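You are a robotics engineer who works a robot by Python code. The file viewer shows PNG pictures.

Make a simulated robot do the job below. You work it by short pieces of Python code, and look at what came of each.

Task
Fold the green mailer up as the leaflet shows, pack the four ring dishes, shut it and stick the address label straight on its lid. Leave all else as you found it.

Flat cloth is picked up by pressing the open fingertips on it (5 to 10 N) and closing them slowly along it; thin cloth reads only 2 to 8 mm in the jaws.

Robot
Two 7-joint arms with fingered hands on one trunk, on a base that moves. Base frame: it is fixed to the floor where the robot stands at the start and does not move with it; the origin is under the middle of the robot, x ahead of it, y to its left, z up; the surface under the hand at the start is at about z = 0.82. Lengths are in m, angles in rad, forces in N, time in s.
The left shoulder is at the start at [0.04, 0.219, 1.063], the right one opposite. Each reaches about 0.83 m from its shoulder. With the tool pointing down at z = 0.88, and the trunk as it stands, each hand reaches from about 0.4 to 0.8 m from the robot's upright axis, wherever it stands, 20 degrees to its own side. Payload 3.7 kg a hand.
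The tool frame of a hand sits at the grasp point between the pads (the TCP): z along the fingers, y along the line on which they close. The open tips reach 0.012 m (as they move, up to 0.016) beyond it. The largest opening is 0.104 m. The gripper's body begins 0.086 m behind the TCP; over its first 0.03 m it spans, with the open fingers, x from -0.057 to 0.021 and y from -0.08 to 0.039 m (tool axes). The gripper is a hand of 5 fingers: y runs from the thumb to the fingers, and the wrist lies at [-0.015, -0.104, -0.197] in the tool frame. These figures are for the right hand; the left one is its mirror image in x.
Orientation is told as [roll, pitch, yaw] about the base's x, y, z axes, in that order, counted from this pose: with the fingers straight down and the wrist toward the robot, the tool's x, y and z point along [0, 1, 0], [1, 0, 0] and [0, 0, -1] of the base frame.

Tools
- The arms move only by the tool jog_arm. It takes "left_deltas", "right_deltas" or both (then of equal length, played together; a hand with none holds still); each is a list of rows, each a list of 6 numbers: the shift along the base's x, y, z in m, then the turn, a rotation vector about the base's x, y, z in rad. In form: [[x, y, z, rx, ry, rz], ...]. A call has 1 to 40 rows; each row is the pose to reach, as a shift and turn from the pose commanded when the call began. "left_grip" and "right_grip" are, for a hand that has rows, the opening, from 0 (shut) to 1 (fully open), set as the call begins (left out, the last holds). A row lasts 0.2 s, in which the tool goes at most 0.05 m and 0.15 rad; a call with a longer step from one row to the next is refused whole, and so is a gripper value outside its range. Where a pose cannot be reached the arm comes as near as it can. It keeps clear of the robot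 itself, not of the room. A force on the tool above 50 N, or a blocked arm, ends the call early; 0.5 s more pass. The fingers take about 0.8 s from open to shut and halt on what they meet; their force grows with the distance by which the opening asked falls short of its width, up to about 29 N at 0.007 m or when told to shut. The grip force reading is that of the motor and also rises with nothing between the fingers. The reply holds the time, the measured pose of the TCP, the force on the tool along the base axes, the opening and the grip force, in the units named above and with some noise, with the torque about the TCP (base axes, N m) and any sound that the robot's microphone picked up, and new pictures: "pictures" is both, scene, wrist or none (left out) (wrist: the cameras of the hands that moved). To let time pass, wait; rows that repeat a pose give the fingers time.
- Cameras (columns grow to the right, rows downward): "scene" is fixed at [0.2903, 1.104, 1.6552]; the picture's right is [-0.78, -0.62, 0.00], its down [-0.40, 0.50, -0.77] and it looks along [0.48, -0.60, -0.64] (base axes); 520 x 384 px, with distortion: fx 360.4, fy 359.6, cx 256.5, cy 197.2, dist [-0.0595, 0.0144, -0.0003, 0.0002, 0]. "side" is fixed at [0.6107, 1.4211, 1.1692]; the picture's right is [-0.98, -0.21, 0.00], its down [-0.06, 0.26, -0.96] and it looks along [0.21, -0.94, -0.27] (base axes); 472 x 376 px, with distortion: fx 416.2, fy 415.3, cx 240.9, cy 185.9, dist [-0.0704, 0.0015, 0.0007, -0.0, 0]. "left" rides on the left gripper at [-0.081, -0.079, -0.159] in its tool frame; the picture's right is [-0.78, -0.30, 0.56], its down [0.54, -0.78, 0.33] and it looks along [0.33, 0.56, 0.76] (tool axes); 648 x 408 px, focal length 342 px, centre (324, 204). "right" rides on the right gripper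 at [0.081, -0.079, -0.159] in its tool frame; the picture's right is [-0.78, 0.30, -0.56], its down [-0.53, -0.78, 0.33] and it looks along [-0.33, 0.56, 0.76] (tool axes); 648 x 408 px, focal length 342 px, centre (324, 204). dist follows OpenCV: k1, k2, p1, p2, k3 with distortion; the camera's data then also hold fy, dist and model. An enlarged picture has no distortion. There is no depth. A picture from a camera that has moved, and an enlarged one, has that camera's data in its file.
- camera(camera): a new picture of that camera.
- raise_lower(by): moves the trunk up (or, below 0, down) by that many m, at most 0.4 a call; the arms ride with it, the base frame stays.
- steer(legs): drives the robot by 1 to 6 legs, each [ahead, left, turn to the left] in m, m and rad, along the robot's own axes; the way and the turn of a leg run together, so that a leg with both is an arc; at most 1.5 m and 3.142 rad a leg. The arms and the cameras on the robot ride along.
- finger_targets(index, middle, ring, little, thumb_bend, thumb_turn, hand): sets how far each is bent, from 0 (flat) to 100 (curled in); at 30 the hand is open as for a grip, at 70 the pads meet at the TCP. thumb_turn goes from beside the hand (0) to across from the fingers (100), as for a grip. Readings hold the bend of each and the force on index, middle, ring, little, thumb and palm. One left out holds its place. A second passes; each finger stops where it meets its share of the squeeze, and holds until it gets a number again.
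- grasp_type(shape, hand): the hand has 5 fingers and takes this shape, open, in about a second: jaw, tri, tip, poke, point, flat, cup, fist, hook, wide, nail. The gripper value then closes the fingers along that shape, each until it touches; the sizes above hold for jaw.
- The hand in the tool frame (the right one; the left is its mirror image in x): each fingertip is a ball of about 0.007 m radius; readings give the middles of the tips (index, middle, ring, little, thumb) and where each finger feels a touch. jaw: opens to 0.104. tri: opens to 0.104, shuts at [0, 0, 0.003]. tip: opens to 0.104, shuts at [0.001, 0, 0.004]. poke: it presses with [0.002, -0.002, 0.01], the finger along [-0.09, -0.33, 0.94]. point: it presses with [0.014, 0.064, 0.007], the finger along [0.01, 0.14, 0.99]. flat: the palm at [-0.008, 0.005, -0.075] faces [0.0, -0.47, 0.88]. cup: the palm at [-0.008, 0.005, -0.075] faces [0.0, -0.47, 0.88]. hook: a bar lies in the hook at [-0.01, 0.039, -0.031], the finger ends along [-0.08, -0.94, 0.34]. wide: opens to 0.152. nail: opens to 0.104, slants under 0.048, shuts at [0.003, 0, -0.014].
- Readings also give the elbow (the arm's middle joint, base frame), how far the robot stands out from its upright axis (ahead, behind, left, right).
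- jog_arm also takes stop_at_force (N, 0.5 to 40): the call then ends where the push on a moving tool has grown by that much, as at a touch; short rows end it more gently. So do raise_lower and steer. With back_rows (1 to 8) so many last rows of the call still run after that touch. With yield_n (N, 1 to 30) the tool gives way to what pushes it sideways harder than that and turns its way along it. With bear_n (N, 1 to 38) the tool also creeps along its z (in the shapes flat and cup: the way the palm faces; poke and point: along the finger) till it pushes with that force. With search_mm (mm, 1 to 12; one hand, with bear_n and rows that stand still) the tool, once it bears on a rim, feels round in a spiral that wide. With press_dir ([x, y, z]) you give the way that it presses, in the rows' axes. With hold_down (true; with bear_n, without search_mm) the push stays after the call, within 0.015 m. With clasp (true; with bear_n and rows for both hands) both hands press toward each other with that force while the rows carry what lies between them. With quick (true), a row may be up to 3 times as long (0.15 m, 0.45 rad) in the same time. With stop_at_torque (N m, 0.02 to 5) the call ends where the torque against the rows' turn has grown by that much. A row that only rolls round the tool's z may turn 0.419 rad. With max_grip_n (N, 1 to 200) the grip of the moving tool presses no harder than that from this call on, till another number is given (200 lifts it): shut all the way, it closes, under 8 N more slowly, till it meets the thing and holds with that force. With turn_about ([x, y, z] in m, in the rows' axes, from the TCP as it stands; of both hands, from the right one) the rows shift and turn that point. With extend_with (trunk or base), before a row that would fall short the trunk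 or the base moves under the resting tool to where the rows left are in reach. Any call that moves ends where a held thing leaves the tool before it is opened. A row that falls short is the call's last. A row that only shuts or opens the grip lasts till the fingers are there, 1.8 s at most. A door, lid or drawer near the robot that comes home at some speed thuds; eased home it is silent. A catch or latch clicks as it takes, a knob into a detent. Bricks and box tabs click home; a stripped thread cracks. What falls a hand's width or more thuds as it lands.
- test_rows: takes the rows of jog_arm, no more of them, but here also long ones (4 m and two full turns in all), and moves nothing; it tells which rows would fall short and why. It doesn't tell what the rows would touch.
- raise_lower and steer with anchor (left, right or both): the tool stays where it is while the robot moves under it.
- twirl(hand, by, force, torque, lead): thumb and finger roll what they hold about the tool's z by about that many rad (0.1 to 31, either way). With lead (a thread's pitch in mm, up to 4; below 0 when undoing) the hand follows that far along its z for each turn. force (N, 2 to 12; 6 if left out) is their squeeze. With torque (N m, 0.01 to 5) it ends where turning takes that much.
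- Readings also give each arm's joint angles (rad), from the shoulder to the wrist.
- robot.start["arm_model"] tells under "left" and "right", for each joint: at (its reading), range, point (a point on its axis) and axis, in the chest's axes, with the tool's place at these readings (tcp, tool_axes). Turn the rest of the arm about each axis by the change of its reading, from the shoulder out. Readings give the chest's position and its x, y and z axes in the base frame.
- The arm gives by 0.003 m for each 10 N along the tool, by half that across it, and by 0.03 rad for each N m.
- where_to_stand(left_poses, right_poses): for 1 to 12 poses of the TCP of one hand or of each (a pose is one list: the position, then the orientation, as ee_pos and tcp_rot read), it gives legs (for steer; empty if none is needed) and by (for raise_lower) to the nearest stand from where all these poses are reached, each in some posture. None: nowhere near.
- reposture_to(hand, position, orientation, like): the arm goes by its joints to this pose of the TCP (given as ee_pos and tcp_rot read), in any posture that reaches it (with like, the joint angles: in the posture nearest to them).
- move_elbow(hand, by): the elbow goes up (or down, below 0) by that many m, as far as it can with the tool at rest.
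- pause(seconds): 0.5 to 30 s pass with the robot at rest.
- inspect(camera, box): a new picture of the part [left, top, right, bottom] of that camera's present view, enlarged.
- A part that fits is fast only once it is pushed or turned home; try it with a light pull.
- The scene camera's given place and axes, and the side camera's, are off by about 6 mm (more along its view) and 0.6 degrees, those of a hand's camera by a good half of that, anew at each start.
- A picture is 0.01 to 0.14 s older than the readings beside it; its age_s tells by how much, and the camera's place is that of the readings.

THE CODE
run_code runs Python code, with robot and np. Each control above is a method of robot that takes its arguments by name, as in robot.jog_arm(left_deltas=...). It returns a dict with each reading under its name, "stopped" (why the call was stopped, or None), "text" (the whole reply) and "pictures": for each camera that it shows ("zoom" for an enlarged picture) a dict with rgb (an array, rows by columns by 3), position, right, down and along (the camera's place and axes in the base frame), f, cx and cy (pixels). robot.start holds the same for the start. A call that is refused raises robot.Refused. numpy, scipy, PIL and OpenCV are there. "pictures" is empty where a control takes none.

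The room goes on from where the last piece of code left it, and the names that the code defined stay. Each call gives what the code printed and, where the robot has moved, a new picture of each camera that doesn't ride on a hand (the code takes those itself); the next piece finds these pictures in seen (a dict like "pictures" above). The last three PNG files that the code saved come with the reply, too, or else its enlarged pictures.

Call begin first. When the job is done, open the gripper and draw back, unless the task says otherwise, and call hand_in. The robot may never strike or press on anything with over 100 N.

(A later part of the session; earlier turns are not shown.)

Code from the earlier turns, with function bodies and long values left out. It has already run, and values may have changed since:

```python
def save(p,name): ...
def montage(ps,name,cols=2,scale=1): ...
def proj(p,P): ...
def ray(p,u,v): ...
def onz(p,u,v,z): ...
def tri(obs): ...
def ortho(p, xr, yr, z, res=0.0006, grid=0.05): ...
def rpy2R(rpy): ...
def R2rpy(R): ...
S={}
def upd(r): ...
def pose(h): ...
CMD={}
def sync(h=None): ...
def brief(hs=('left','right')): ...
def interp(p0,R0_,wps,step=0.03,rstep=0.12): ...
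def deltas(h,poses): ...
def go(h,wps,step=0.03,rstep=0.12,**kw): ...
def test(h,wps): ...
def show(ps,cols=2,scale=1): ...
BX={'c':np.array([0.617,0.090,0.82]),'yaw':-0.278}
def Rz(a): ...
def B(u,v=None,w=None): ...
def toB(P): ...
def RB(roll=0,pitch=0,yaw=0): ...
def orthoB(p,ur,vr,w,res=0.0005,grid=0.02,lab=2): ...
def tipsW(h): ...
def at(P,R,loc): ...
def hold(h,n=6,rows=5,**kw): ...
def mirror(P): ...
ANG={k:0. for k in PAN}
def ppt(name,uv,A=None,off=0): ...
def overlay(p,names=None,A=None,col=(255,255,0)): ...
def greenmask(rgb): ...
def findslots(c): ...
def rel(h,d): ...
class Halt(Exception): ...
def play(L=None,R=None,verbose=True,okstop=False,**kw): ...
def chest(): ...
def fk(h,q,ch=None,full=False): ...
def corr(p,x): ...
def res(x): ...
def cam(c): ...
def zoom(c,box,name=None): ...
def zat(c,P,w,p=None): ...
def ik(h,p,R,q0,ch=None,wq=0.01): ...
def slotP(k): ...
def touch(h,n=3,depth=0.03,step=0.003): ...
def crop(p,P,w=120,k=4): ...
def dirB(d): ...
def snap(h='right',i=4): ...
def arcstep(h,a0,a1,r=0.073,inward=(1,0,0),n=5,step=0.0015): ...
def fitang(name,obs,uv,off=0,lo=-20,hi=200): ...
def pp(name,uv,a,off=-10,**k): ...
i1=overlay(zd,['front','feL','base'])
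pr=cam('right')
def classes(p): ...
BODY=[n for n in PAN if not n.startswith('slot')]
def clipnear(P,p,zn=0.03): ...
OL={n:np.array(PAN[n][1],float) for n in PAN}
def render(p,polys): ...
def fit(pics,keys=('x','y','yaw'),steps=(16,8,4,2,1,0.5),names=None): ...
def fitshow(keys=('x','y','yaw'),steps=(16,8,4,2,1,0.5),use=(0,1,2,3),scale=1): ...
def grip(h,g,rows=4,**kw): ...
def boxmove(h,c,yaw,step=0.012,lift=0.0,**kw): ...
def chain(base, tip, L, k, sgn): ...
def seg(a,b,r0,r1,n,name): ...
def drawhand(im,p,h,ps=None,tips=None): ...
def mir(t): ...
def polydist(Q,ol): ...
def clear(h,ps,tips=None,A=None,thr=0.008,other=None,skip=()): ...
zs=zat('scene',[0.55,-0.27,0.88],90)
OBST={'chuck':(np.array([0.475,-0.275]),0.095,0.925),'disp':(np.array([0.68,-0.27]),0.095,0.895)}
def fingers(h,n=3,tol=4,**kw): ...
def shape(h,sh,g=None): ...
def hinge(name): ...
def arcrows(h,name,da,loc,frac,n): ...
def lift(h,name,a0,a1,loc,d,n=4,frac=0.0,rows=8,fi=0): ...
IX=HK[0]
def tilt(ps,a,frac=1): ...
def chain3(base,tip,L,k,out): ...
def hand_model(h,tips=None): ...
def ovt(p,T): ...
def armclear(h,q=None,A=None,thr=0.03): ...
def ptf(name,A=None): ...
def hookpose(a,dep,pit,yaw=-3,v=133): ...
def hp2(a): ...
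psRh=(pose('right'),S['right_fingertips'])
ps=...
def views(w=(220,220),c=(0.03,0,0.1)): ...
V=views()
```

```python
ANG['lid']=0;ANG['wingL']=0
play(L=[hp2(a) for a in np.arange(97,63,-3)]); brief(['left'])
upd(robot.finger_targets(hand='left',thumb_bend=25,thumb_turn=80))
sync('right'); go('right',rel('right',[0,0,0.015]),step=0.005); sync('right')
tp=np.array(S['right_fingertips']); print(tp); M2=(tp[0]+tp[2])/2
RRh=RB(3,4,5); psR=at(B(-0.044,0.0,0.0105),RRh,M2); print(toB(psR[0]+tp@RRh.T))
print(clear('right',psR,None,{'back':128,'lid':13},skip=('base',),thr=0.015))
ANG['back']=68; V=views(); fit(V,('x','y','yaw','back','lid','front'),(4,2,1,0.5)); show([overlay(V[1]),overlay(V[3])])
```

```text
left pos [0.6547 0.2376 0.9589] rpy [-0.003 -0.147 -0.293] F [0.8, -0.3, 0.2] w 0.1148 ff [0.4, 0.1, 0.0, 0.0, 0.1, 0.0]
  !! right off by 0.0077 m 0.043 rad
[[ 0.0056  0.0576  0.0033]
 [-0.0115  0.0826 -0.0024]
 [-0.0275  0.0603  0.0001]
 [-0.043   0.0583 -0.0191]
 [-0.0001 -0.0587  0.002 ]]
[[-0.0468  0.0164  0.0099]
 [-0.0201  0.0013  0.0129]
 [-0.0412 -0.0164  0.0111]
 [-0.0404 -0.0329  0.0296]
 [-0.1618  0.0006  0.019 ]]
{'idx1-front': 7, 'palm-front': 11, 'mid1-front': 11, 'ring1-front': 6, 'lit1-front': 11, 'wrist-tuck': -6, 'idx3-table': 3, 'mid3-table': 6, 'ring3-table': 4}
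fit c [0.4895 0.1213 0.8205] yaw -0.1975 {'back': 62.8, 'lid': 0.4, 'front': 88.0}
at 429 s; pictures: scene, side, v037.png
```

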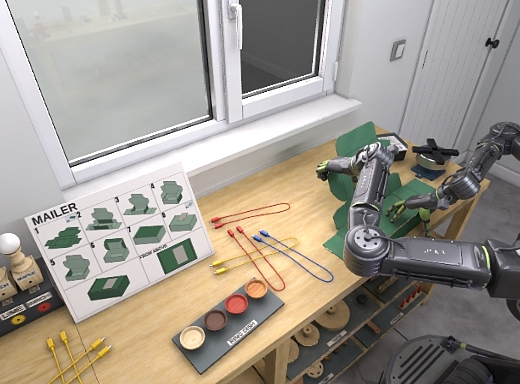

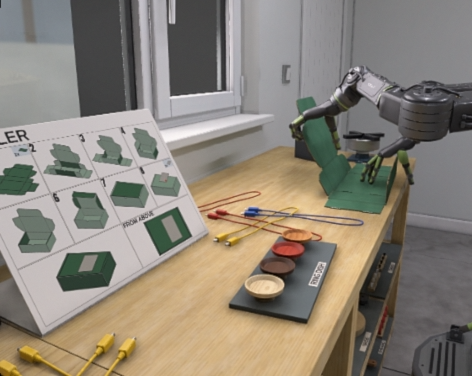

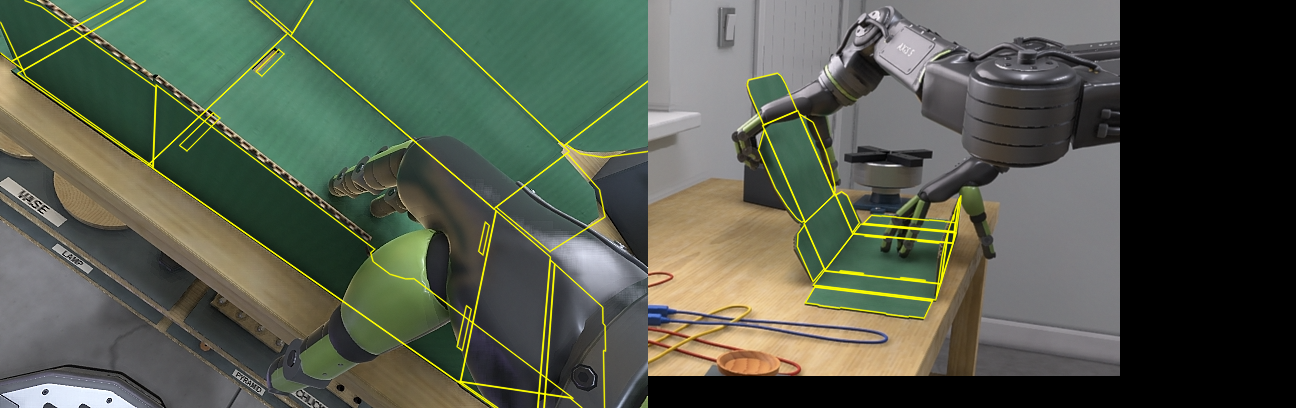

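```python
RRh=RB(3,-2,5); psR=at(B(-0.040,0.0,0.0105),RRh,M2); print(toB(psR[0]+tp@RRh.T))
print(clear('right',psR,None,{'back':128,'lid':13},skip=('base',),thr=0.015))
go('right',at(B(-0.040,0.0,0.022),RRh,M2),step=0.006); touch('right',4); hold('right',14)
ANG['lid']=0
play(L=[hp2(a) for a in np.arange(68,121,3)]); brief(); print(S['left_fingertips'][4],clear('left',pose('left'),None,{'back':112,'lid':12},other=(pose('right'),S['right_fingertips'])))
ANG['back']=110;ANG['lid']=12
V=views(); fit(V,('x','y','yaw','back','lid'),(4,2,1,0.5)); show([overlay(V[0]),overlay(V[3])])
```

```text
[[-0.0428  0.0164  0.0097]
 [-0.0165  0.0013  0.0154]
 [-0.0372 -0.0164  0.0113]
 [-0.0384 -0.0331  0.0296]
 [-0.1581  0.0006  0.0067]]
{'idx1-front': 4, 'palm-front': 7, 'mid1-front': 9, 'ring1-front': 4, 'lit1-front': 8, 'wrist-tuck': 13, 'idx3-table': 3, 'mid3-table': 8, 'ring3-table': 4}
right pos [0.3955 0.1472 0.8273] rpy [ 0.056 -0.063 -0.116] F [-4.8, -0.9, 12.9] w 0.1006 ff [6.2, 0.0, 6.6, 0.5, 0.1, 0.1]
left pos [0.5094 0.2734 0.9499] rpy [-0.007 -0.658 -0.656] F [0.7, -0.1, 0.5] w 0.0872 ff [1.1, 0.0, 0.1, 0.0, 0.0, 0.0]
right pos [0.3941 0.1464 0.8265] rpy [ 0.057 -0.068 -0.118] F [-3.6, -1.9, 13.8] w 0.1019 ff [8.0, 0.1, 5.3, 0.5, 0.0, 0.0]
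[-0.0302, -0.0649, -0.0027] {'idx3-wingL': 1}
fit c [0.4875 0.1217 0.8205] yaw -0.1950 {'back': 112.4, 'lid': 6.8}
at 438 s; pictures: scene, side, v038.png
```

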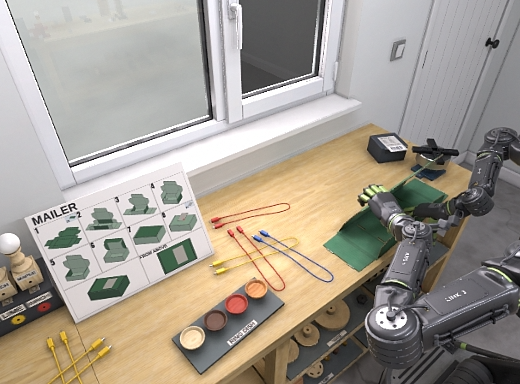

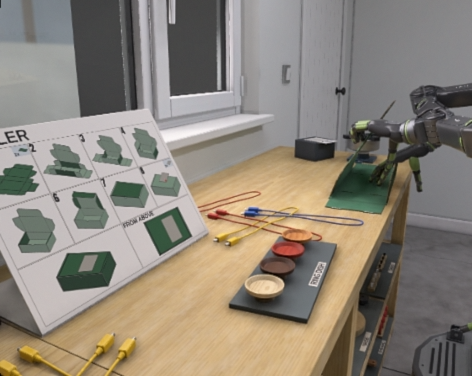

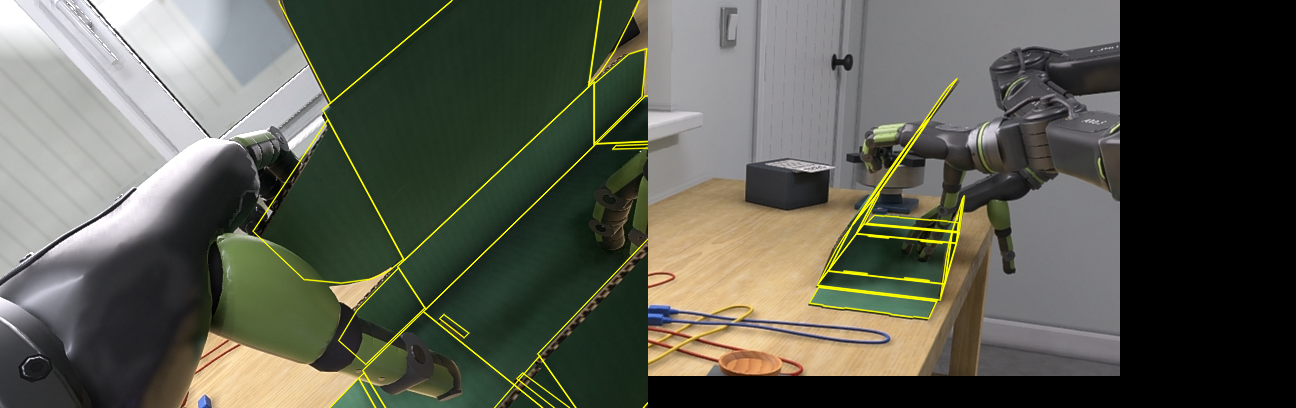

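```python
ANG['lid']=0
def hp3(a):
    pit=np.interp(a,[45,70,100,119,135],[0,-12,-30,-38,-33]); yaw=np.interp(a,[45,70,100,135],[-3,-6,-20,-32])
    return hookpose(a,27,pit,yaw,v=136)
for a in (119,125,130,135): print(a,clear('left',hp3(a),None,{'back':a},other=(pose('right'),S['right_fingertips'])),clear('left',hp2(a),None,{'back':a},other=(pose('right'),S['right_fingertips'])))
```

```text
119 {'idx3-wingL': 1} {'idx3-wingL': 1}
125 {'idx3-wingL': 1} {'th3-feL': 2, 'idx3-wingL': 1}
130 {'idx3-wingL': 1} {'th3-feL': 5, 'idx3-wingL': 1}
135 {'idx3-wingL': 1} {'idx3-wingL': 1}
at 438 s; pictures: none, as the robot has not moved
```

```python
play(L=[hp3(a) for a in [121,123,125,127,129,131,133]+[133]*5]); brief()
ANG['back']=127;ANG['lid']=7
V=views(); fit(V,('back','lid'),(4,2,1,0.5)); i1=overlay(V[3]); ANG['lid']=0
play(L=[hp3(a) for a in np.arange(130,79,-3)]); brief()
upd(robot.pause(seconds=2))
ANG['back']=90
V=views(); fit(V,('x','y','yaw','back','lid','front'),(4,2,1,0.5)); show([i1,overlay(V[3]),overlay(V[0]),overlay(V[1])])
```

```text
>> left hand out of reach, approached as far as the arm can: row 5 (row 5: joint 4 at its end (1 is at the shoulder); short by 0.008 m and 0.017 rad)
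Traceback (most recent call last):
  File "code59", line 2, in <module>
    play(L=[hp3(a) for a in [121,123,125,127,129,131,133]+[133]*5]); brief()
    ~~~~^^^^^^^^^^^^^^^^^^^^^^^^^^^^^^^^^^^^^^^^^^^^^^^^^^^^^^^^^^^
  File "code16", line 17, in play
    if short and max(err.values())>0.006: raise Halt('fell short %s'%err)
                                          ^^^^^^^^^^^^^^^^^^^^^^^^^^^^^^^
Halt: fell short {'left': np.float64(0.022031817003333374)}
at 439 s; pictures: scene, side
```

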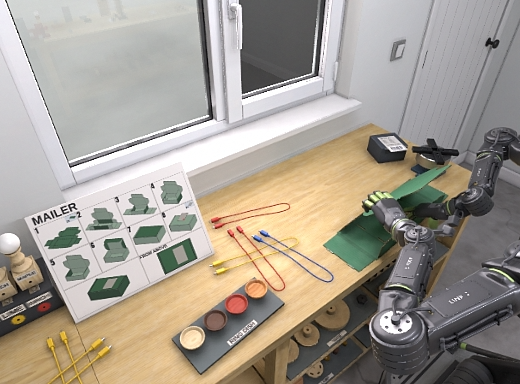

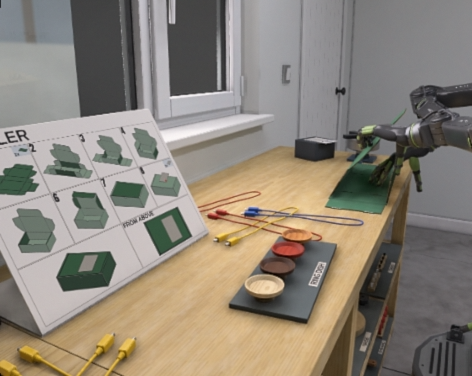

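```python
brief(); print(toB(tipsW('left')[0]),toB(hp3(133)[0]+hp3(133)[1]@IX))
for pit,yaw in ((-33,-42),(-25,-40),(-33,-50),(-20,-45)):
    ps=hookpose(133,27,pit,yaw,v=136); print(pit,yaw,clear('left',ps,None,{'back':133},other=(pose('right'),S['right_fingertips'])),test('left',[ps]).split('\n')[0][:110])
```

```text
left pos [0.4897 0.2784 0.9381] rpy [-0.004 -0.609 -0.704] F [0.6, -0.3, 0.7] w 0.0872 ff [1.1, 0.0, 0.0, 0.1, 0.0, 0.0]
right pos [0.3945 0.1466 0.8266] rpy [ 0.055 -0.068 -0.118] F [-2.6, -1.2, 13.4] w 0.1014 ff [8.6, 0.0, 4.6, 0.0, 0.0, 0.0]
[-0.0165  0.1387  0.1503] [-0.0376  0.136   0.1414]
-33 -42 {'idx3-wingL': 1} every row is in reach
-25 -40 {'idx3-wingL': 1} every row is in reach
-33 -50 {'idx3-wingL': 1} every row is in reach
-20 -45 {'idx3-wingL': 1} every row is in reach
at 439 s; pictures: scene, side
```

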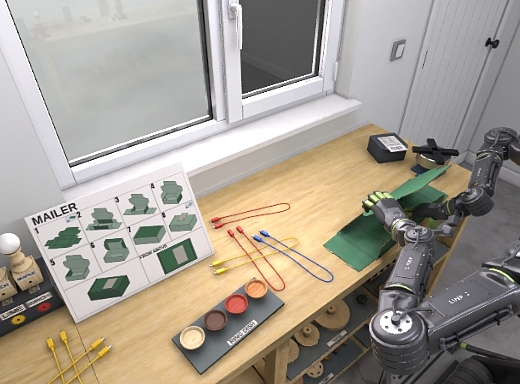

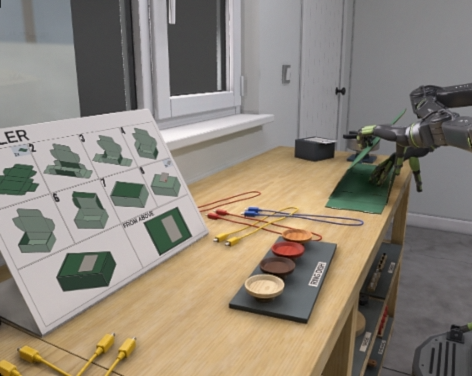

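```python
def hp4(a): return hookpose(a,27,np.interp(a,[80,100,125,135],[-18,-28,-33,-31]),np.interp(a,[80,100,125,133],[-15,-22,-35,-43]),v=136)
play(L=[hp4(a) for a in [126,128,130,132,133]+[133]*5]); brief()
ANG['back']=127;ANG['lid']=7
V=views(); fit(V,('back','lid'),(4,2,1,0.5)); i1=overlay(V[3]); ANG['lid']=0
play(L=[hp4(a) for a in np.arange(130,79,-3)]); brief()
upd(robot.pause(seconds=2))
ANG['back']=90
V=views(); fit(V,('x','y','yaw','back','lid','front'),(4,2,1,0.5)); show([i1,overlay(V[3]),overlay(V[0]),overlay(V[1])])
```

```text
left pos [0.4729 0.2847 0.9303] rpy [ 0.    -0.549 -0.946] F [1.0, -0.3, 0.7] w 0.0875 ff [1.0, 0.1, 0.1, 0.0, 0.0, 0.0]
right pos [0.3943 0.1465 0.8267] rpy [ 0.055 -0.068 -0.118] F [-3.5, -2.2, 13.1] w 0.1014 ff [6.8, 0.0, 6.5, 0.1, 0.0, 0.1]
fit c [0.4875 0.1217 0.8205] yaw -0.1950 {'back': 127.0, 'lid': 9.8}
left pos [0.6072 0.2544 0.9734] rpy [ 0.    -0.329 -0.473] F [0.5, -0.1, 0.4] w 0.0868 ff [0.0, 0.0, 0.0, 0.0, 0.1, 0.0]
right pos [0.3946 0.1466 0.8265] rpy [ 0.055 -0.068 -0.118] F [-3.5, -1.6, 13.8] w 0.1014 ff [8.1, 0.0, 5.3, 0.0, 0.1, 0.0]
fit c [0.4876 0.1222 0.8205] yaw -0.1925 {'back': 91.2, 'lid': 2.8, 'front': 86.4}
at 447 s; pictures: scene, side, v039.png
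```

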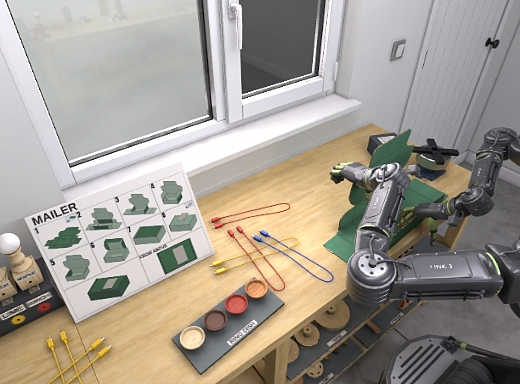

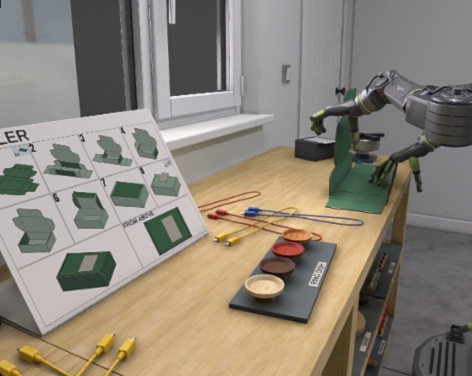

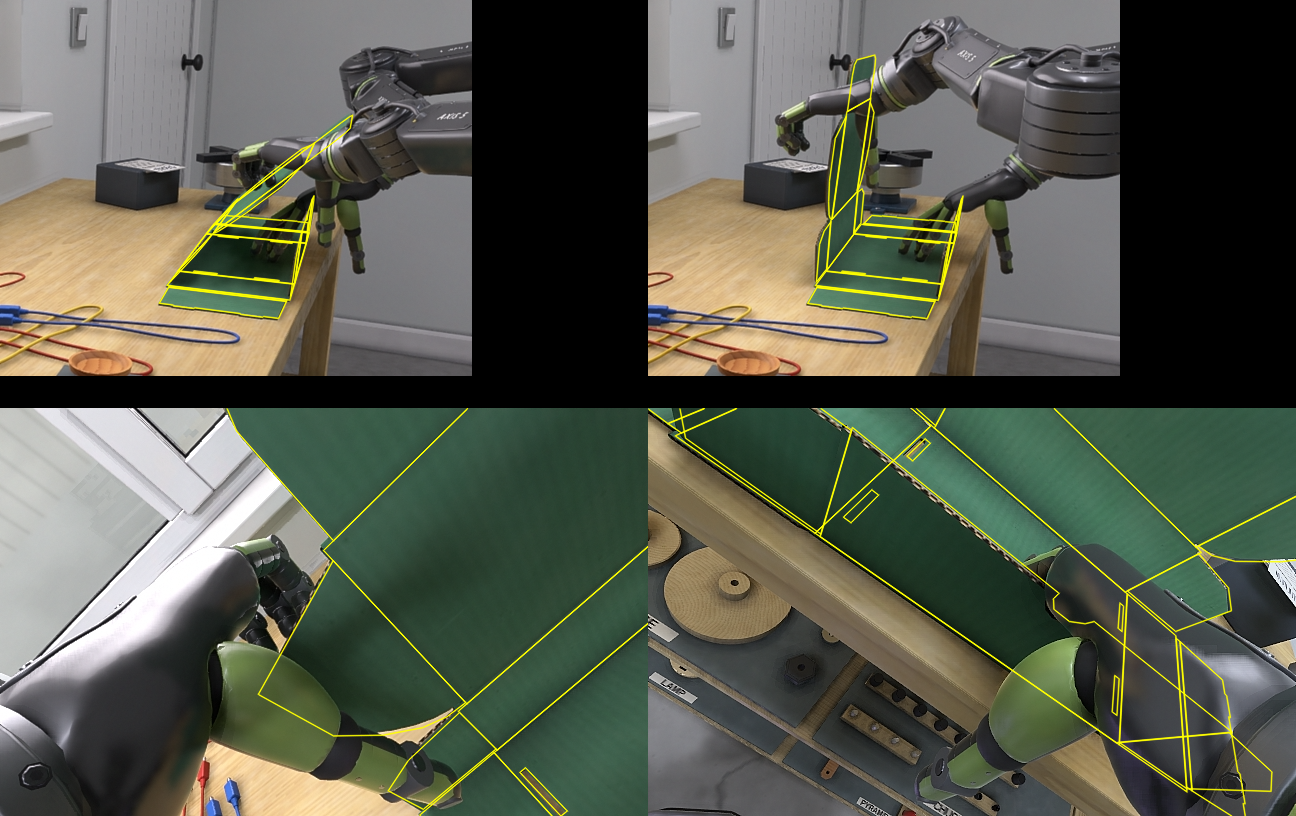

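```python
go('left',[rel('left',[0.0,0.06,0.02]),rel('left',[-0.03,0.15,0.02])],step=0.015)
go('left',(B(-0.02,0.28,0.2),RB(0,-15,-60)))
shape('left','point'); print(S['left_fingertips'])
def mincl(h,model,ps,A,skip=(),ign=('idx3',),other=None):
    C,r,nm=model; W=ps[0]+C@ps[1].T; Q=toB(W); AA=dict(ANG); AA.update(A); best=(1,'')
    ig=np.array([n in ign for n in nm])
    def add(d,n):
        nonlocal best
        i=d.argmin()
        if d[i]<best[0]: best=(d[i],nm[i]+'-'+n)
    for n in BODY:
        if n in skip: continue
        R,t=ptf(n,AA); q=(Q-t)@R
        if (abs(q[:,2])-r).min()>0.03: continue
        d=np.hypot(polydist(q[:,:2],OL[n]/1000),np.maximum(abs(q[:,2]+0.0015)-0.0015,0))-r
        if n in A: d=np.where(ig,1,d)
        add(d,n)
    add(np.where(W[:,:2]@np.array([0.972,-0.233])>0.351-r,W[:,2]-0.8205-r,1),'table')
    for n,(c,rad,top) in OBST.items(): add(np.hypot(np.maximum(np.linalg.norm(W[:,:2]-c,axis=1)-rad,0),np.maximum(W[:,2]-top,0))-r-0.01,n)
    if other is not None: add((np.linalg.norm(W[:,None]-other[0],axis=-1)-other[1]).min(1)-r-0.02,'OTHER')
    return best
def otherW(h):
    h2='left' if h=='right' else 'right'; C,r,_=hand_model(h2); p,R=pose(h2); return p+C@R.T,r
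def scan(h,name,uv,angs,loc,rolls=(0,),pits=(0,-15,-30),yaws=(-30,-45,-60,-75,-90),top=5,ign=('idx3',),extra={}):
    M=hand_model(h); O=otherW(h); res=[]
    for ro in rolls:
        for pi in pits:
            for ya in yaws:
                c=min(mincl(h,M,at(pp(name,uv,a,**extra),RB(ro,pi,ya),loc),dict(extra,**{name:a}),ign=ign,other=O)+(a,) for a in angs); res.append((round(c[0]*1000,1),(ro,pi,ya),c[1],c[2]))
    res.sort(reverse=True)
    for r_ in res[:top]: print('   ',r_)
    return res
PT=np.array(S['left_fingertips'][0]); ANG['lid']=2
print('feL'); scan('left','feL',(-77.5-42,114.5+55),(0,30,60,90,125),PT,rolls=(-15,0,15))
print('beL early'); scan('left','beL',(77.5+42,114.5+57),(0,30,60),PT,rolls=(-15,0,15),yaws=(-60,-75,-90,-105))
print('beL late'); scan('left','beL',(77.5+42,114.5+57),(60,90,110,125),PT,rolls=(-15,0,15));
```

```text
[[-0.0143, 0.0619, 0.0004], [0.01, -0.0075, -0.0568], [0.0254, -0.0092, -0.0639], [0.0377, -0.0104, -0.0671], [-0.0183, 0.0311, -0.027]]
feL
    (np.float64(2.3), (15, -30, -90), 'idx2-feL', 0)
    (np.float64(1.9), (0, -30, -60), 'idx2-feL', 0)
    (np.float64(1.6), (15, -30, -75), 'idx2-feL', 125)
    (np.float64(1.5), (0, -30, -45), 'idx2-feL', 125)
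    (np.float64(0.5), (15, -15, -90), 'idx2-feL', 125)
beL early
    (np.float64(6.3), (-15, -30, -105), 'idx2-beL', 0)
    (np.float64(4.4), (-15, -15, -90), 'idx2-beL', 0)
    (np.float64(4.4), (-15, -30, -90), 'idx2-beL', 0)
    (np.float64(4.3), (-15, -15, -105), 'idx2-beL', 60)
    (np.float64(3.3), (-15, 0, -60), 'idx2-beL', 60)
beL late
    (np.float64(6.5), (-15, -30, -60), 'idx2-beL', 125)
    (np.float64(6.2), (-15, -30, -45), 'idx2-beL', 60)
    (np.float64(5.5), (0, -30, -75), 'idx2-beL', 60)
    (np.float64(4.7), (-15, -30, -75), 'idx2-beL', 125)
    (np.float64(4.3), (-15, -15, -30), 'idx2-beL', 60)
at 454 s; pictures: scene, side
```

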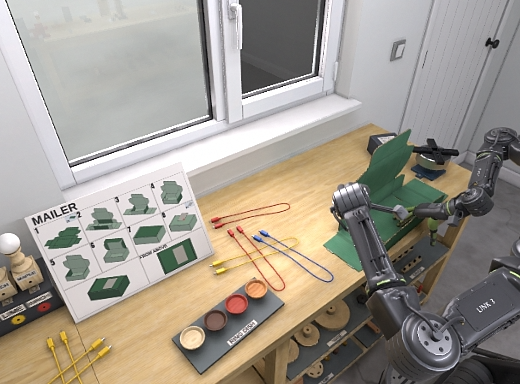

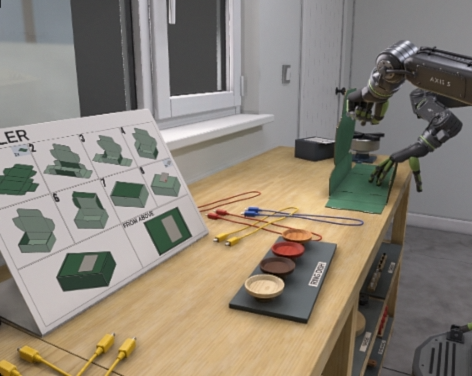

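```python
def pathcheck(h,poses,As=None,ign=('idx3',)):
    M=hand_model(h);O=otherW(h)
    c=min(mincl(h,M,p,(As[i] if As else {}),ign=ign,other=O)+(i,) for i,p in enumerate(poses))
    ps=poses if len(poses)<=40 else [poses[int(i)] for i in np.linspace(0,len(poses)-1,40)]
    t=test(h,ps).split('\n')[0][:160]; print('  check',h,round(c[0]*1000,1),c[1:],t); return c[0],t.startswith('every')
def earpose(name,a,ori,loc,r=55,w=42,off=-10):
    su=-1 if name[0]=='f' else 1; sv=1 if name[-1]=='L' else -1
    return at(pp(name,(su*(77.5+w),sv*(114.5+r)),a,off=off),RB(*ori),loc)
ori=lambda a:(0,-30,np.interp(a,[0,125],[-55,-65]))
angs=list(np.arange(-12,127,6)); P=[earpose('feL',a,ori(a),PT) for a in angs]
pre=[(P[0][0]+Rz(BX['yaw'])@[0,0.04,0.07],P[0][1]),P[0]]
pathcheck('left',interp(*CMD['left'],pre)); c,ok=pathcheck('left',P,[{'feL':max(a,0)} for a in angs])
if ok:
    go('left',pre,step=0.02); print(S['left_elbow'],armclear('left'))
    play(L=P[:11]); brief(['left'])
    play(L=P[11:]+[P[-1]]*3); brief(); print(armclear('left'))
    ANG['feL']=120; V=views((160,160),(0,0.08,0.05)); fit(V,('feL','front'),(4,2,1)); show([overlay(p,['feL','front','base']) for p in V])
```

```text
check left 10.8 ('idx3-feL', 7) every row is in reach
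  check left 2.5 ('idx2-feL', 2) every row is in reach
[0.081, 0.6404, 0.8867] {}
left pos [0.467  0.3441 0.836 ] rpy [ 0.003 -0.527 -1.221] F [-0.8, -0.1, -0.5] w 0.0959 ff [1.0, 0.0, 0.0, 0.1, 0.0, 0.0]
left pos [0.4771 0.2739 0.841 ] rpy [-0.006 -0.526 -1.321] F [0.1, 0.5, -0.1] w 0.0959 ff [1.0, 0.1, 0.0, 0.0, 0.0, 0.0]
right pos [0.3949 0.148  0.8263] rpy [ 0.051 -0.074 -0.117] F [-3.2, -0.4, 14.4] w 0.1036 ff [4.6, 0.0, 9.9, 0.2, 0.0, 0.0]
{}
fit c [0.4876 0.1222 0.8205] yaw -0.1925 {'feL': 118.4, 'front': 86.4}
at 464 s; pictures: scene, side, v040.png
```

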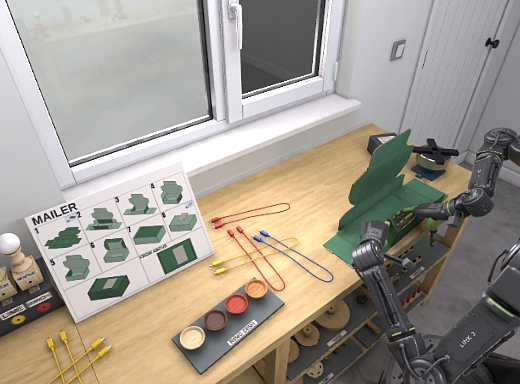

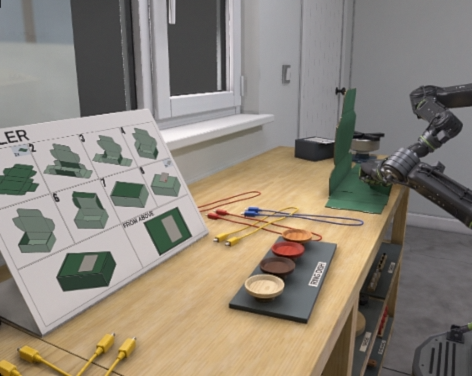

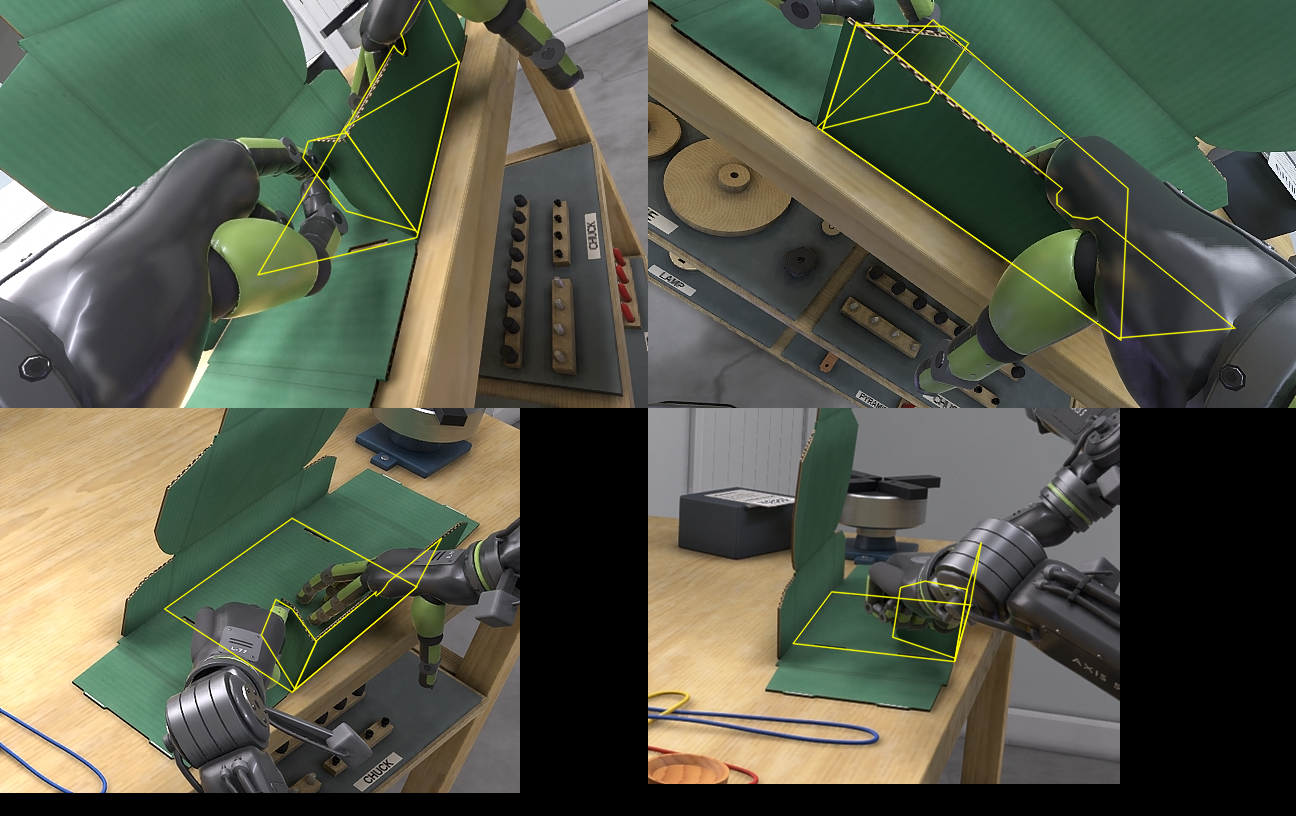

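```python
play(L=[earpose('feL',a,ori(a),PT) for a in np.arange(118,60,-6)])
go('left',rel('left',[0,0.04,0.05]),step=0.015)
print(S['left_elbow']); r=upd(robot.move_elbow(hand='left',by=0.22)); print(S['left_elbow'],S['left_joint angles']); sync('left')
ANG['feL']=88
V=views((160,160),(0,0.08,0.05)); show([overlay(V[0],['feL','front','base']),overlay(zat('scene',B(-0.04,0.11,0.04),87),['feL','front','base'])],scale=1.3)
```

```text
[0.1918, 0.6606, 0.9016]
[0.2362, 0.7383, 1.1049] [-0.354, 1.541, -0.033, 2.077, 2.663, -0.422, -1.473]
at 470 s; pictures: scene, side, v041.png
```

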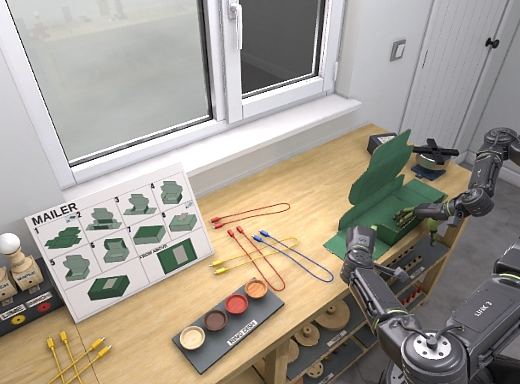

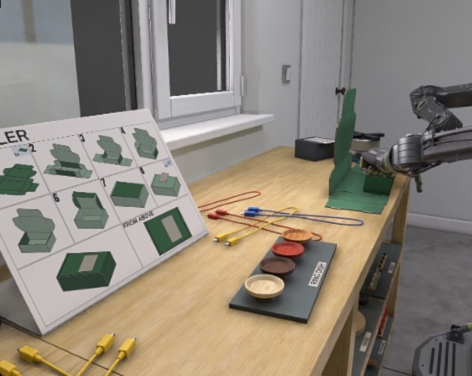

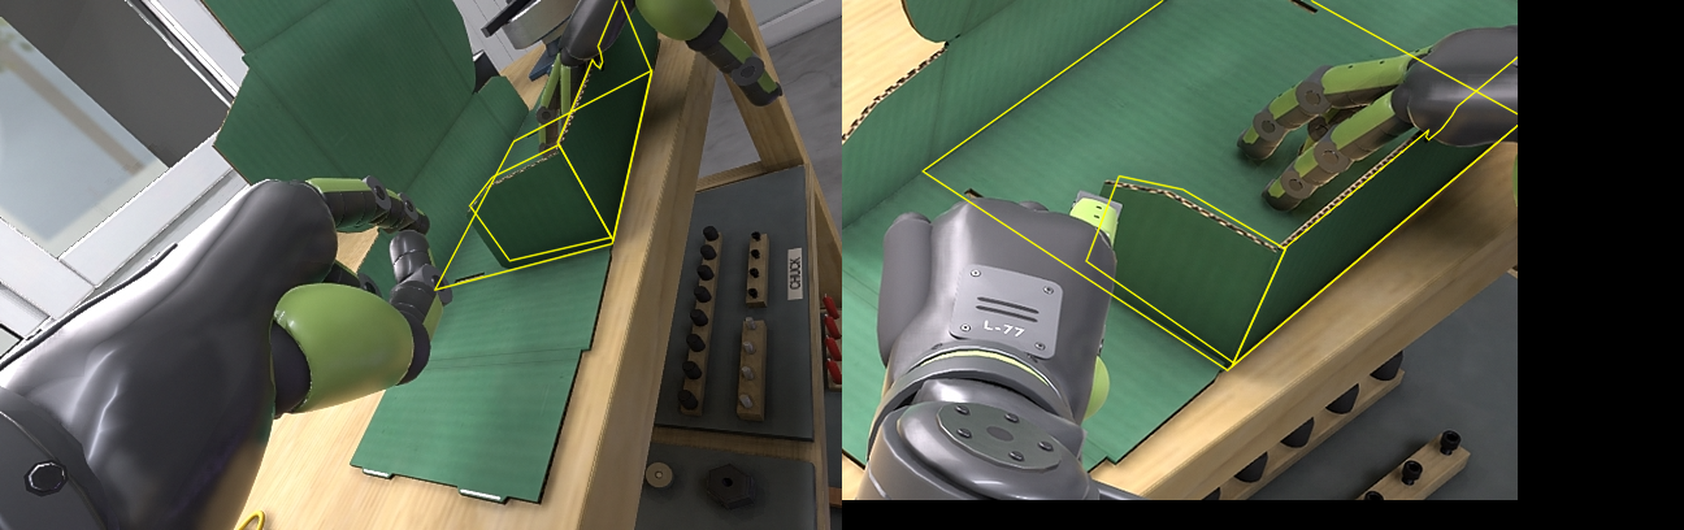

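```python
ANG['feL']=80
angs=list(np.arange(70,136,6.5)); P=[earpose('feL',a,ori(a),PT) for a in angs]
c,ok=pathcheck('left',P,[{'feL':max(a,80)} for a in angs])
go('left',P[0],step=0.015); play(L=P+[P[-1]]*3+P[::-1]); ANG['feL']=88
go('left',rel('left',[0,0.07,0.0]),step=0.015)
orib=lambda a:(-15,np.interp(a,[0,60],[-20,-30]),np.interp(a,[0,60,130],[-90,-70,-58]))
angs=list(np.arange(-14,136,6.5)); P=[earpose('beL',a,orib(a),PT,r=57) for a in angs]
pre=[(P[0][0]+Rz(BX['yaw'])@[-0.06,0.07,0.0],P[0][1]),(P[0][0]+Rz(BX['yaw'])@[0,0.06,0.0],P[0][1]),P[0]]
c1,ok1=pathcheck('left',interp(*CMD['left'],pre,0.015)); c,ok=pathcheck('left',P,[{'beL':max(a,0)} for a in angs]); print(angs[-1],S['left_elbow'])
print(toB(pre[1][0]),toB(pre[1][0]+pre[1][1]@[0.015,-0.104,-0.197]))
```

```text
check left 3.4 ('idx2-feL', 10) every row is in reach
  check left 14.3 ('idx3-beL', 14) left hand would fall short: row 10, 11, 12, 13, 14, 15, 16 (row 10: the arm is stretched; short by 0.004 m and 0.0 rad; the last pose is in reach with the trunk
  check left 4.0 ('th3-feL', 23) left hand would fall short: row 1 (row 1: the arm is stretched; short by 0.006 m and 0.017 rad; another posture of the arm reaches the last pose; with extend_wi
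135.5 [0.2146, 0.7332, 1.0407]
[0.114  0.2844 0.0215] [0.1795 0.4459 0.1611]
at 479 s; pictures: scene, side
```

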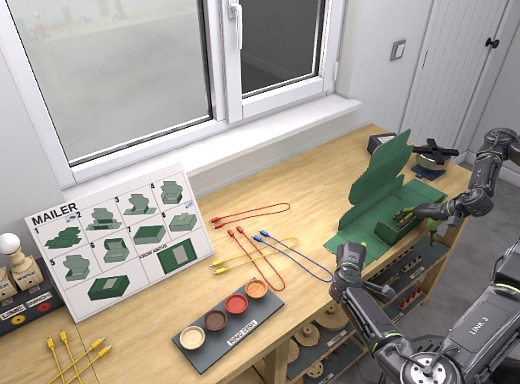

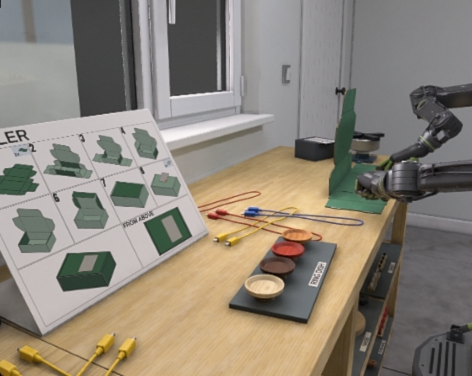

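```python
orib=lambda a:(np.interp(a,[0,60],[-4,-12]),np.interp(a,[0,60],[-20,-30]),np.interp(a,[0,60,130],[-78,-68,-60]))
angs=list(np.arange(-14,136,6.5)); P=[earpose('beL',a,orib(a),PT,r=58) for a in angs]
pre=[(P[0][0]+Rz(BX['yaw'])@[-0.06,0.06,0.0],P[0][1]),(P[0][0]+Rz(BX['yaw'])@[0,0.045,0.0],P[0][1]),P[0]]
c1,ok1=pathcheck('left',interp(*CMD['left'],pre,0.015)); c,ok=pathcheck('left',P,[{'beL':max(a,0)} for a in angs])
if ok and ok1 and min(c,c1)>-0.001:
    go('left',pre,step=0.015); print(S['left_elbow'],armclear('left'))
    play(L=P[:10]); brief(['left'])
    play(L=P[10:]+[P[-1]]*3); brief()
    ANG['beL']=130; i1=overlay(cam('left'),['feL','beL','back','base'])
    play(L=P[::-1][:12]); go('left',rel('left',[-0.02,0.08,0.05]),step=0.015)
    ANG['beL']=88
    show([i1,overlay(cam('left'),['feL','beL','back','base']),overlay(zat('scene',B(0,0.11,0.04),87),['feL','beL','base']),overlay(zat('side',B(0,0.11,0.04),100),['feL','beL','base'])],scale=1.2)
```

```text
check left 14.2 ('idx2-beL', 14) every row is in reach
  check left 1.2 ('idx2-beL', 3) every row is in reach
[0.3794, 0.5854, 0.9777] {}
left pos [0.5671 0.329  0.834 ] rpy [-0.17  -0.479 -1.419] F [1.6, 0.8, 0.1] w 0.096 ff [1.3, 0.1, 0.2, 0.1, 0.1, 0.0]
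left pos [0.5291 0.2499 0.8298] rpy [-0.212 -0.525 -1.242] F [-0.8, 0.8, 0.2] w 0.096 ff [0.8, 0.0, 0.0, 0.1, 0.0, 0.0]
right pos [0.3958 0.1469 0.8259] rpy [ 0.054 -0.069 -0.115] F [-2.8, -0.2, 12.4] w 0.104 ff [5.1, 0.0, 7.9, 0.1, 0.0, 0.1]
at 494 s; pictures: scene, side, v042.png
```

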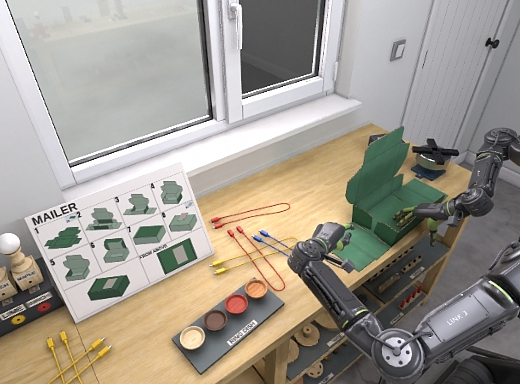

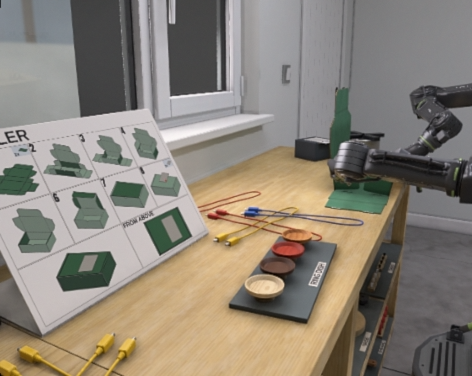

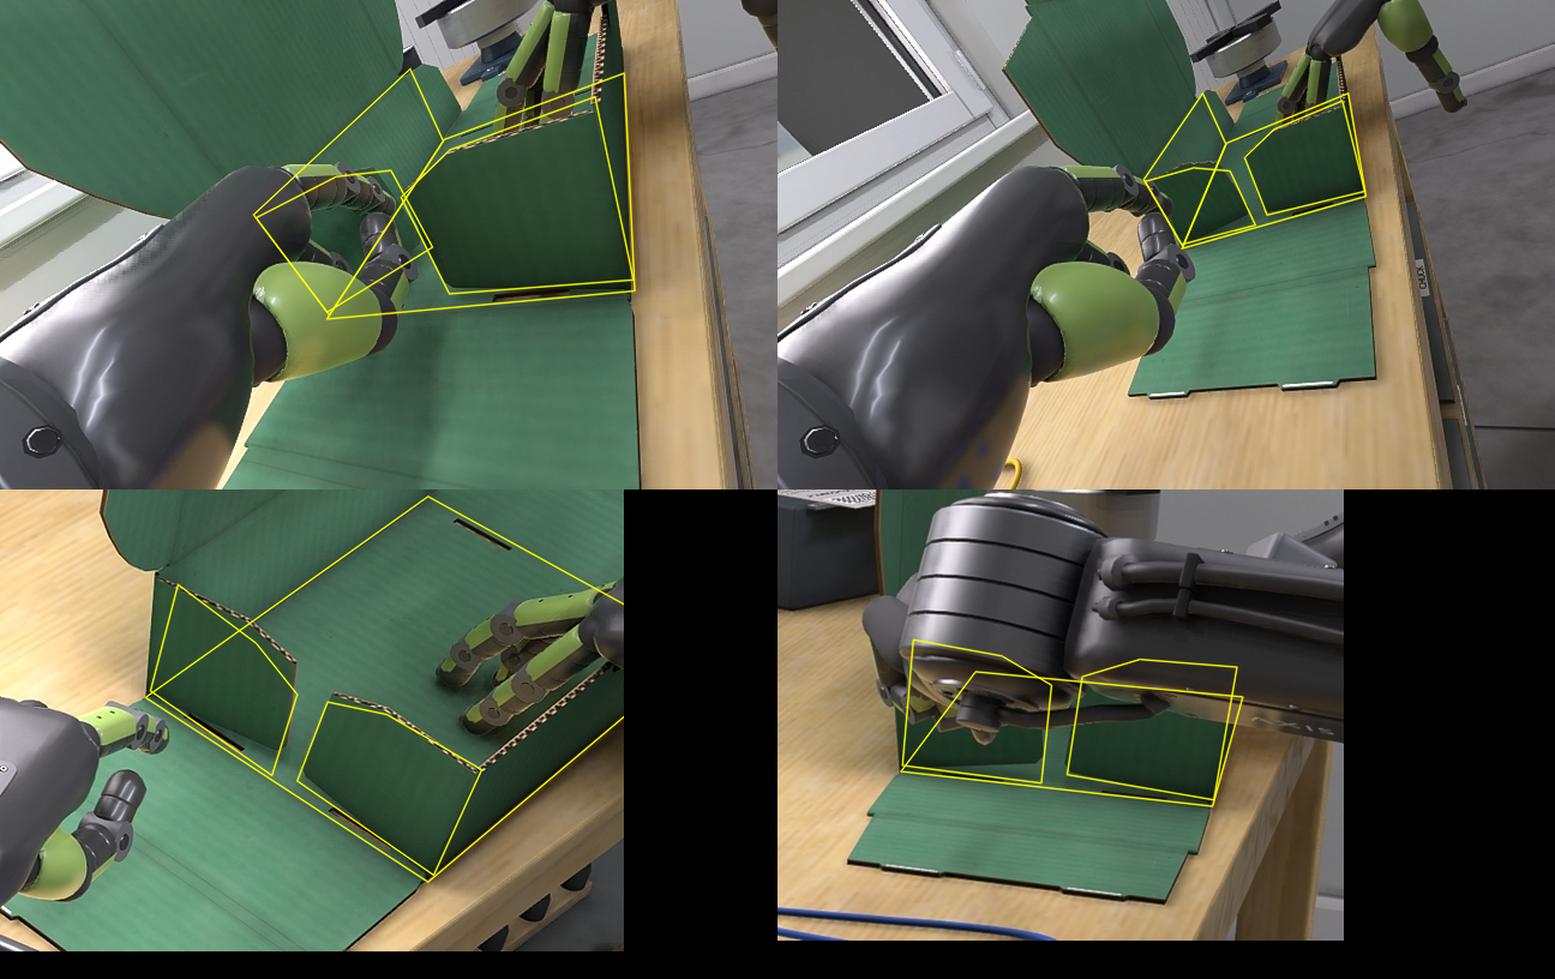

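```python
go('left',(B(-0.12,0.25,0.2),RB(0,-10,-30)))
sync('right'); go('right',rel('right',[-0.003,0,0.14]),step=0.015); sync('right')
go('right',(B(-0.17,-0.25,0.25),RB(0,0,0)))
ANG['back']=84; ANG['beL']=95
V=views(); fit(V,('x','y','yaw','back','lid','front','feL','beL'),(2,1,0.5))
show([overlay(p) for p in V])
zs=zat('scene',[0.57,-0.27,0.9],100); pr=cam('right')
show([ortho(zs,(0.35,0.8),(-0.42,-0.12),0.921,res=0.0008),ortho(pr,(0.35,0.8),(-0.42,-0.12),0.921,res=0.0008),ortho(zs,(0.35,0.8),(-0.42,-0.12),0.89,res=0.0008),ortho(pr,(0.35,0.8),(-0.42,-0.12),0.89,res=0.0008)],4)
```

```text
>> left hand out of reach, approached as far as the arm can: row 7 (row 7: joint 4 at its end (1 is at the shoulder); short by 0.023 m and 0.105 rad)
Traceback (most recent call last):
  File "code67", line 2, in <module>
    go('left',(B(-0.12,0.25,0.2),RB(0,-10,-30)))
    ~~^^^^^^^^^^^^^^^^^^^^^^^^^^^^^^^^^^^^^^^^^^
  File "code8", line 42, in go
    return play(**{('L' if h=='left' else 'R'):ps},**kw)
  File "code16", line 17, in play
    if short and max(err.values())>0.006: raise Halt('fell short %s'%err)
                                          ^^^^^^^^^^^^^^^^^^^^^^^^^^^^^^^
Halt: fell short {'left': np.float64(0.021577180211686284)}
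at 496 s; pictures: scene, side
```

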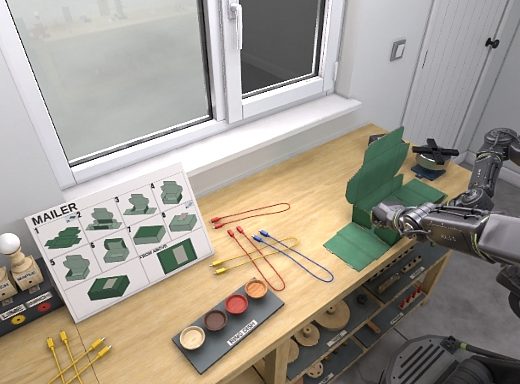

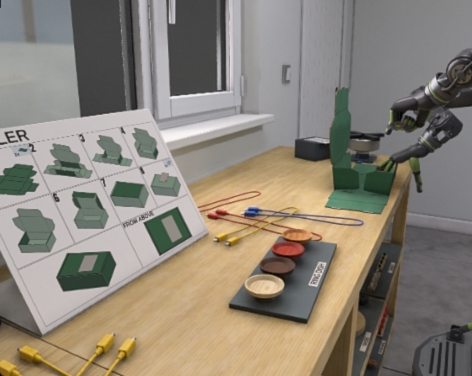

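```python
sync(); go('left',(B(-0.06,0.3,0.2),RB(0,0,-30)))
sync('right'); go('right',rel('right',[-0.003,0,0.14]),step=0.015); sync('right')
go('right',(B(-0.1,-0.25,0.25),RB(0,0,0)))
def drive(x,y,th,**kw):
    cur=np.array(S['robot x, y, heading']); d=np.array([x,y])-cur[:2]; c,s=np.cos(th),np.sin(th)
    legs=[]
    if abs(th-cur[2])>0.005: legs.append([0,0,float(th-cur[2])])
    if np.linalg.norm(d)>0.003: legs.append([float(c*d[0]+s*d[1]),float(-s*d[0]+c*d[1]),0])
    r=upd(robot.steer(legs=legs,**kw)); sync(); print('robot',S['robot x, y, heading'],r['stopped'])
t_=B(-0.475,-0.02,0); drive(t_[0],t_[1],-0.14)
ANG['back']=84; ANG['beL']=95
V=views(); fit(V,('x','y','yaw','back','lid','front','feL','beL'),(2,1,0.5))
show([overlay(p) for p in V])
zs=corr(zoom('scene',[355,110,475,199]),np.zeros(6)); pr=cam('right')
show([ortho(zs,(0.35,0.8),(-0.42,-0.12),0.921,res=0.0008),ortho(pr,(0.35,0.8),(-0.42,-0.12),0.921,res=0.0008),ortho(zs,(0.35,0.8),(-0.42,-0.12),0.89,res=0.0008),ortho(pr,(0.35,0.8),(-0.42,-0.12),0.89,res=0.0008)],4)
```

```text
!! right off by 0.0099 m 0.037 rad
robot [0.0161, 0.1925, -0.134] None
fit c [0.4883 0.123  0.8205] yaw -0.2000 {'back': 85.6, 'lid': 4.0, 'front': 84.8, 'feL': 88.0, 'beL': 93.4}
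at 505 s; pictures: scene, side, v043.png, v044.png
```

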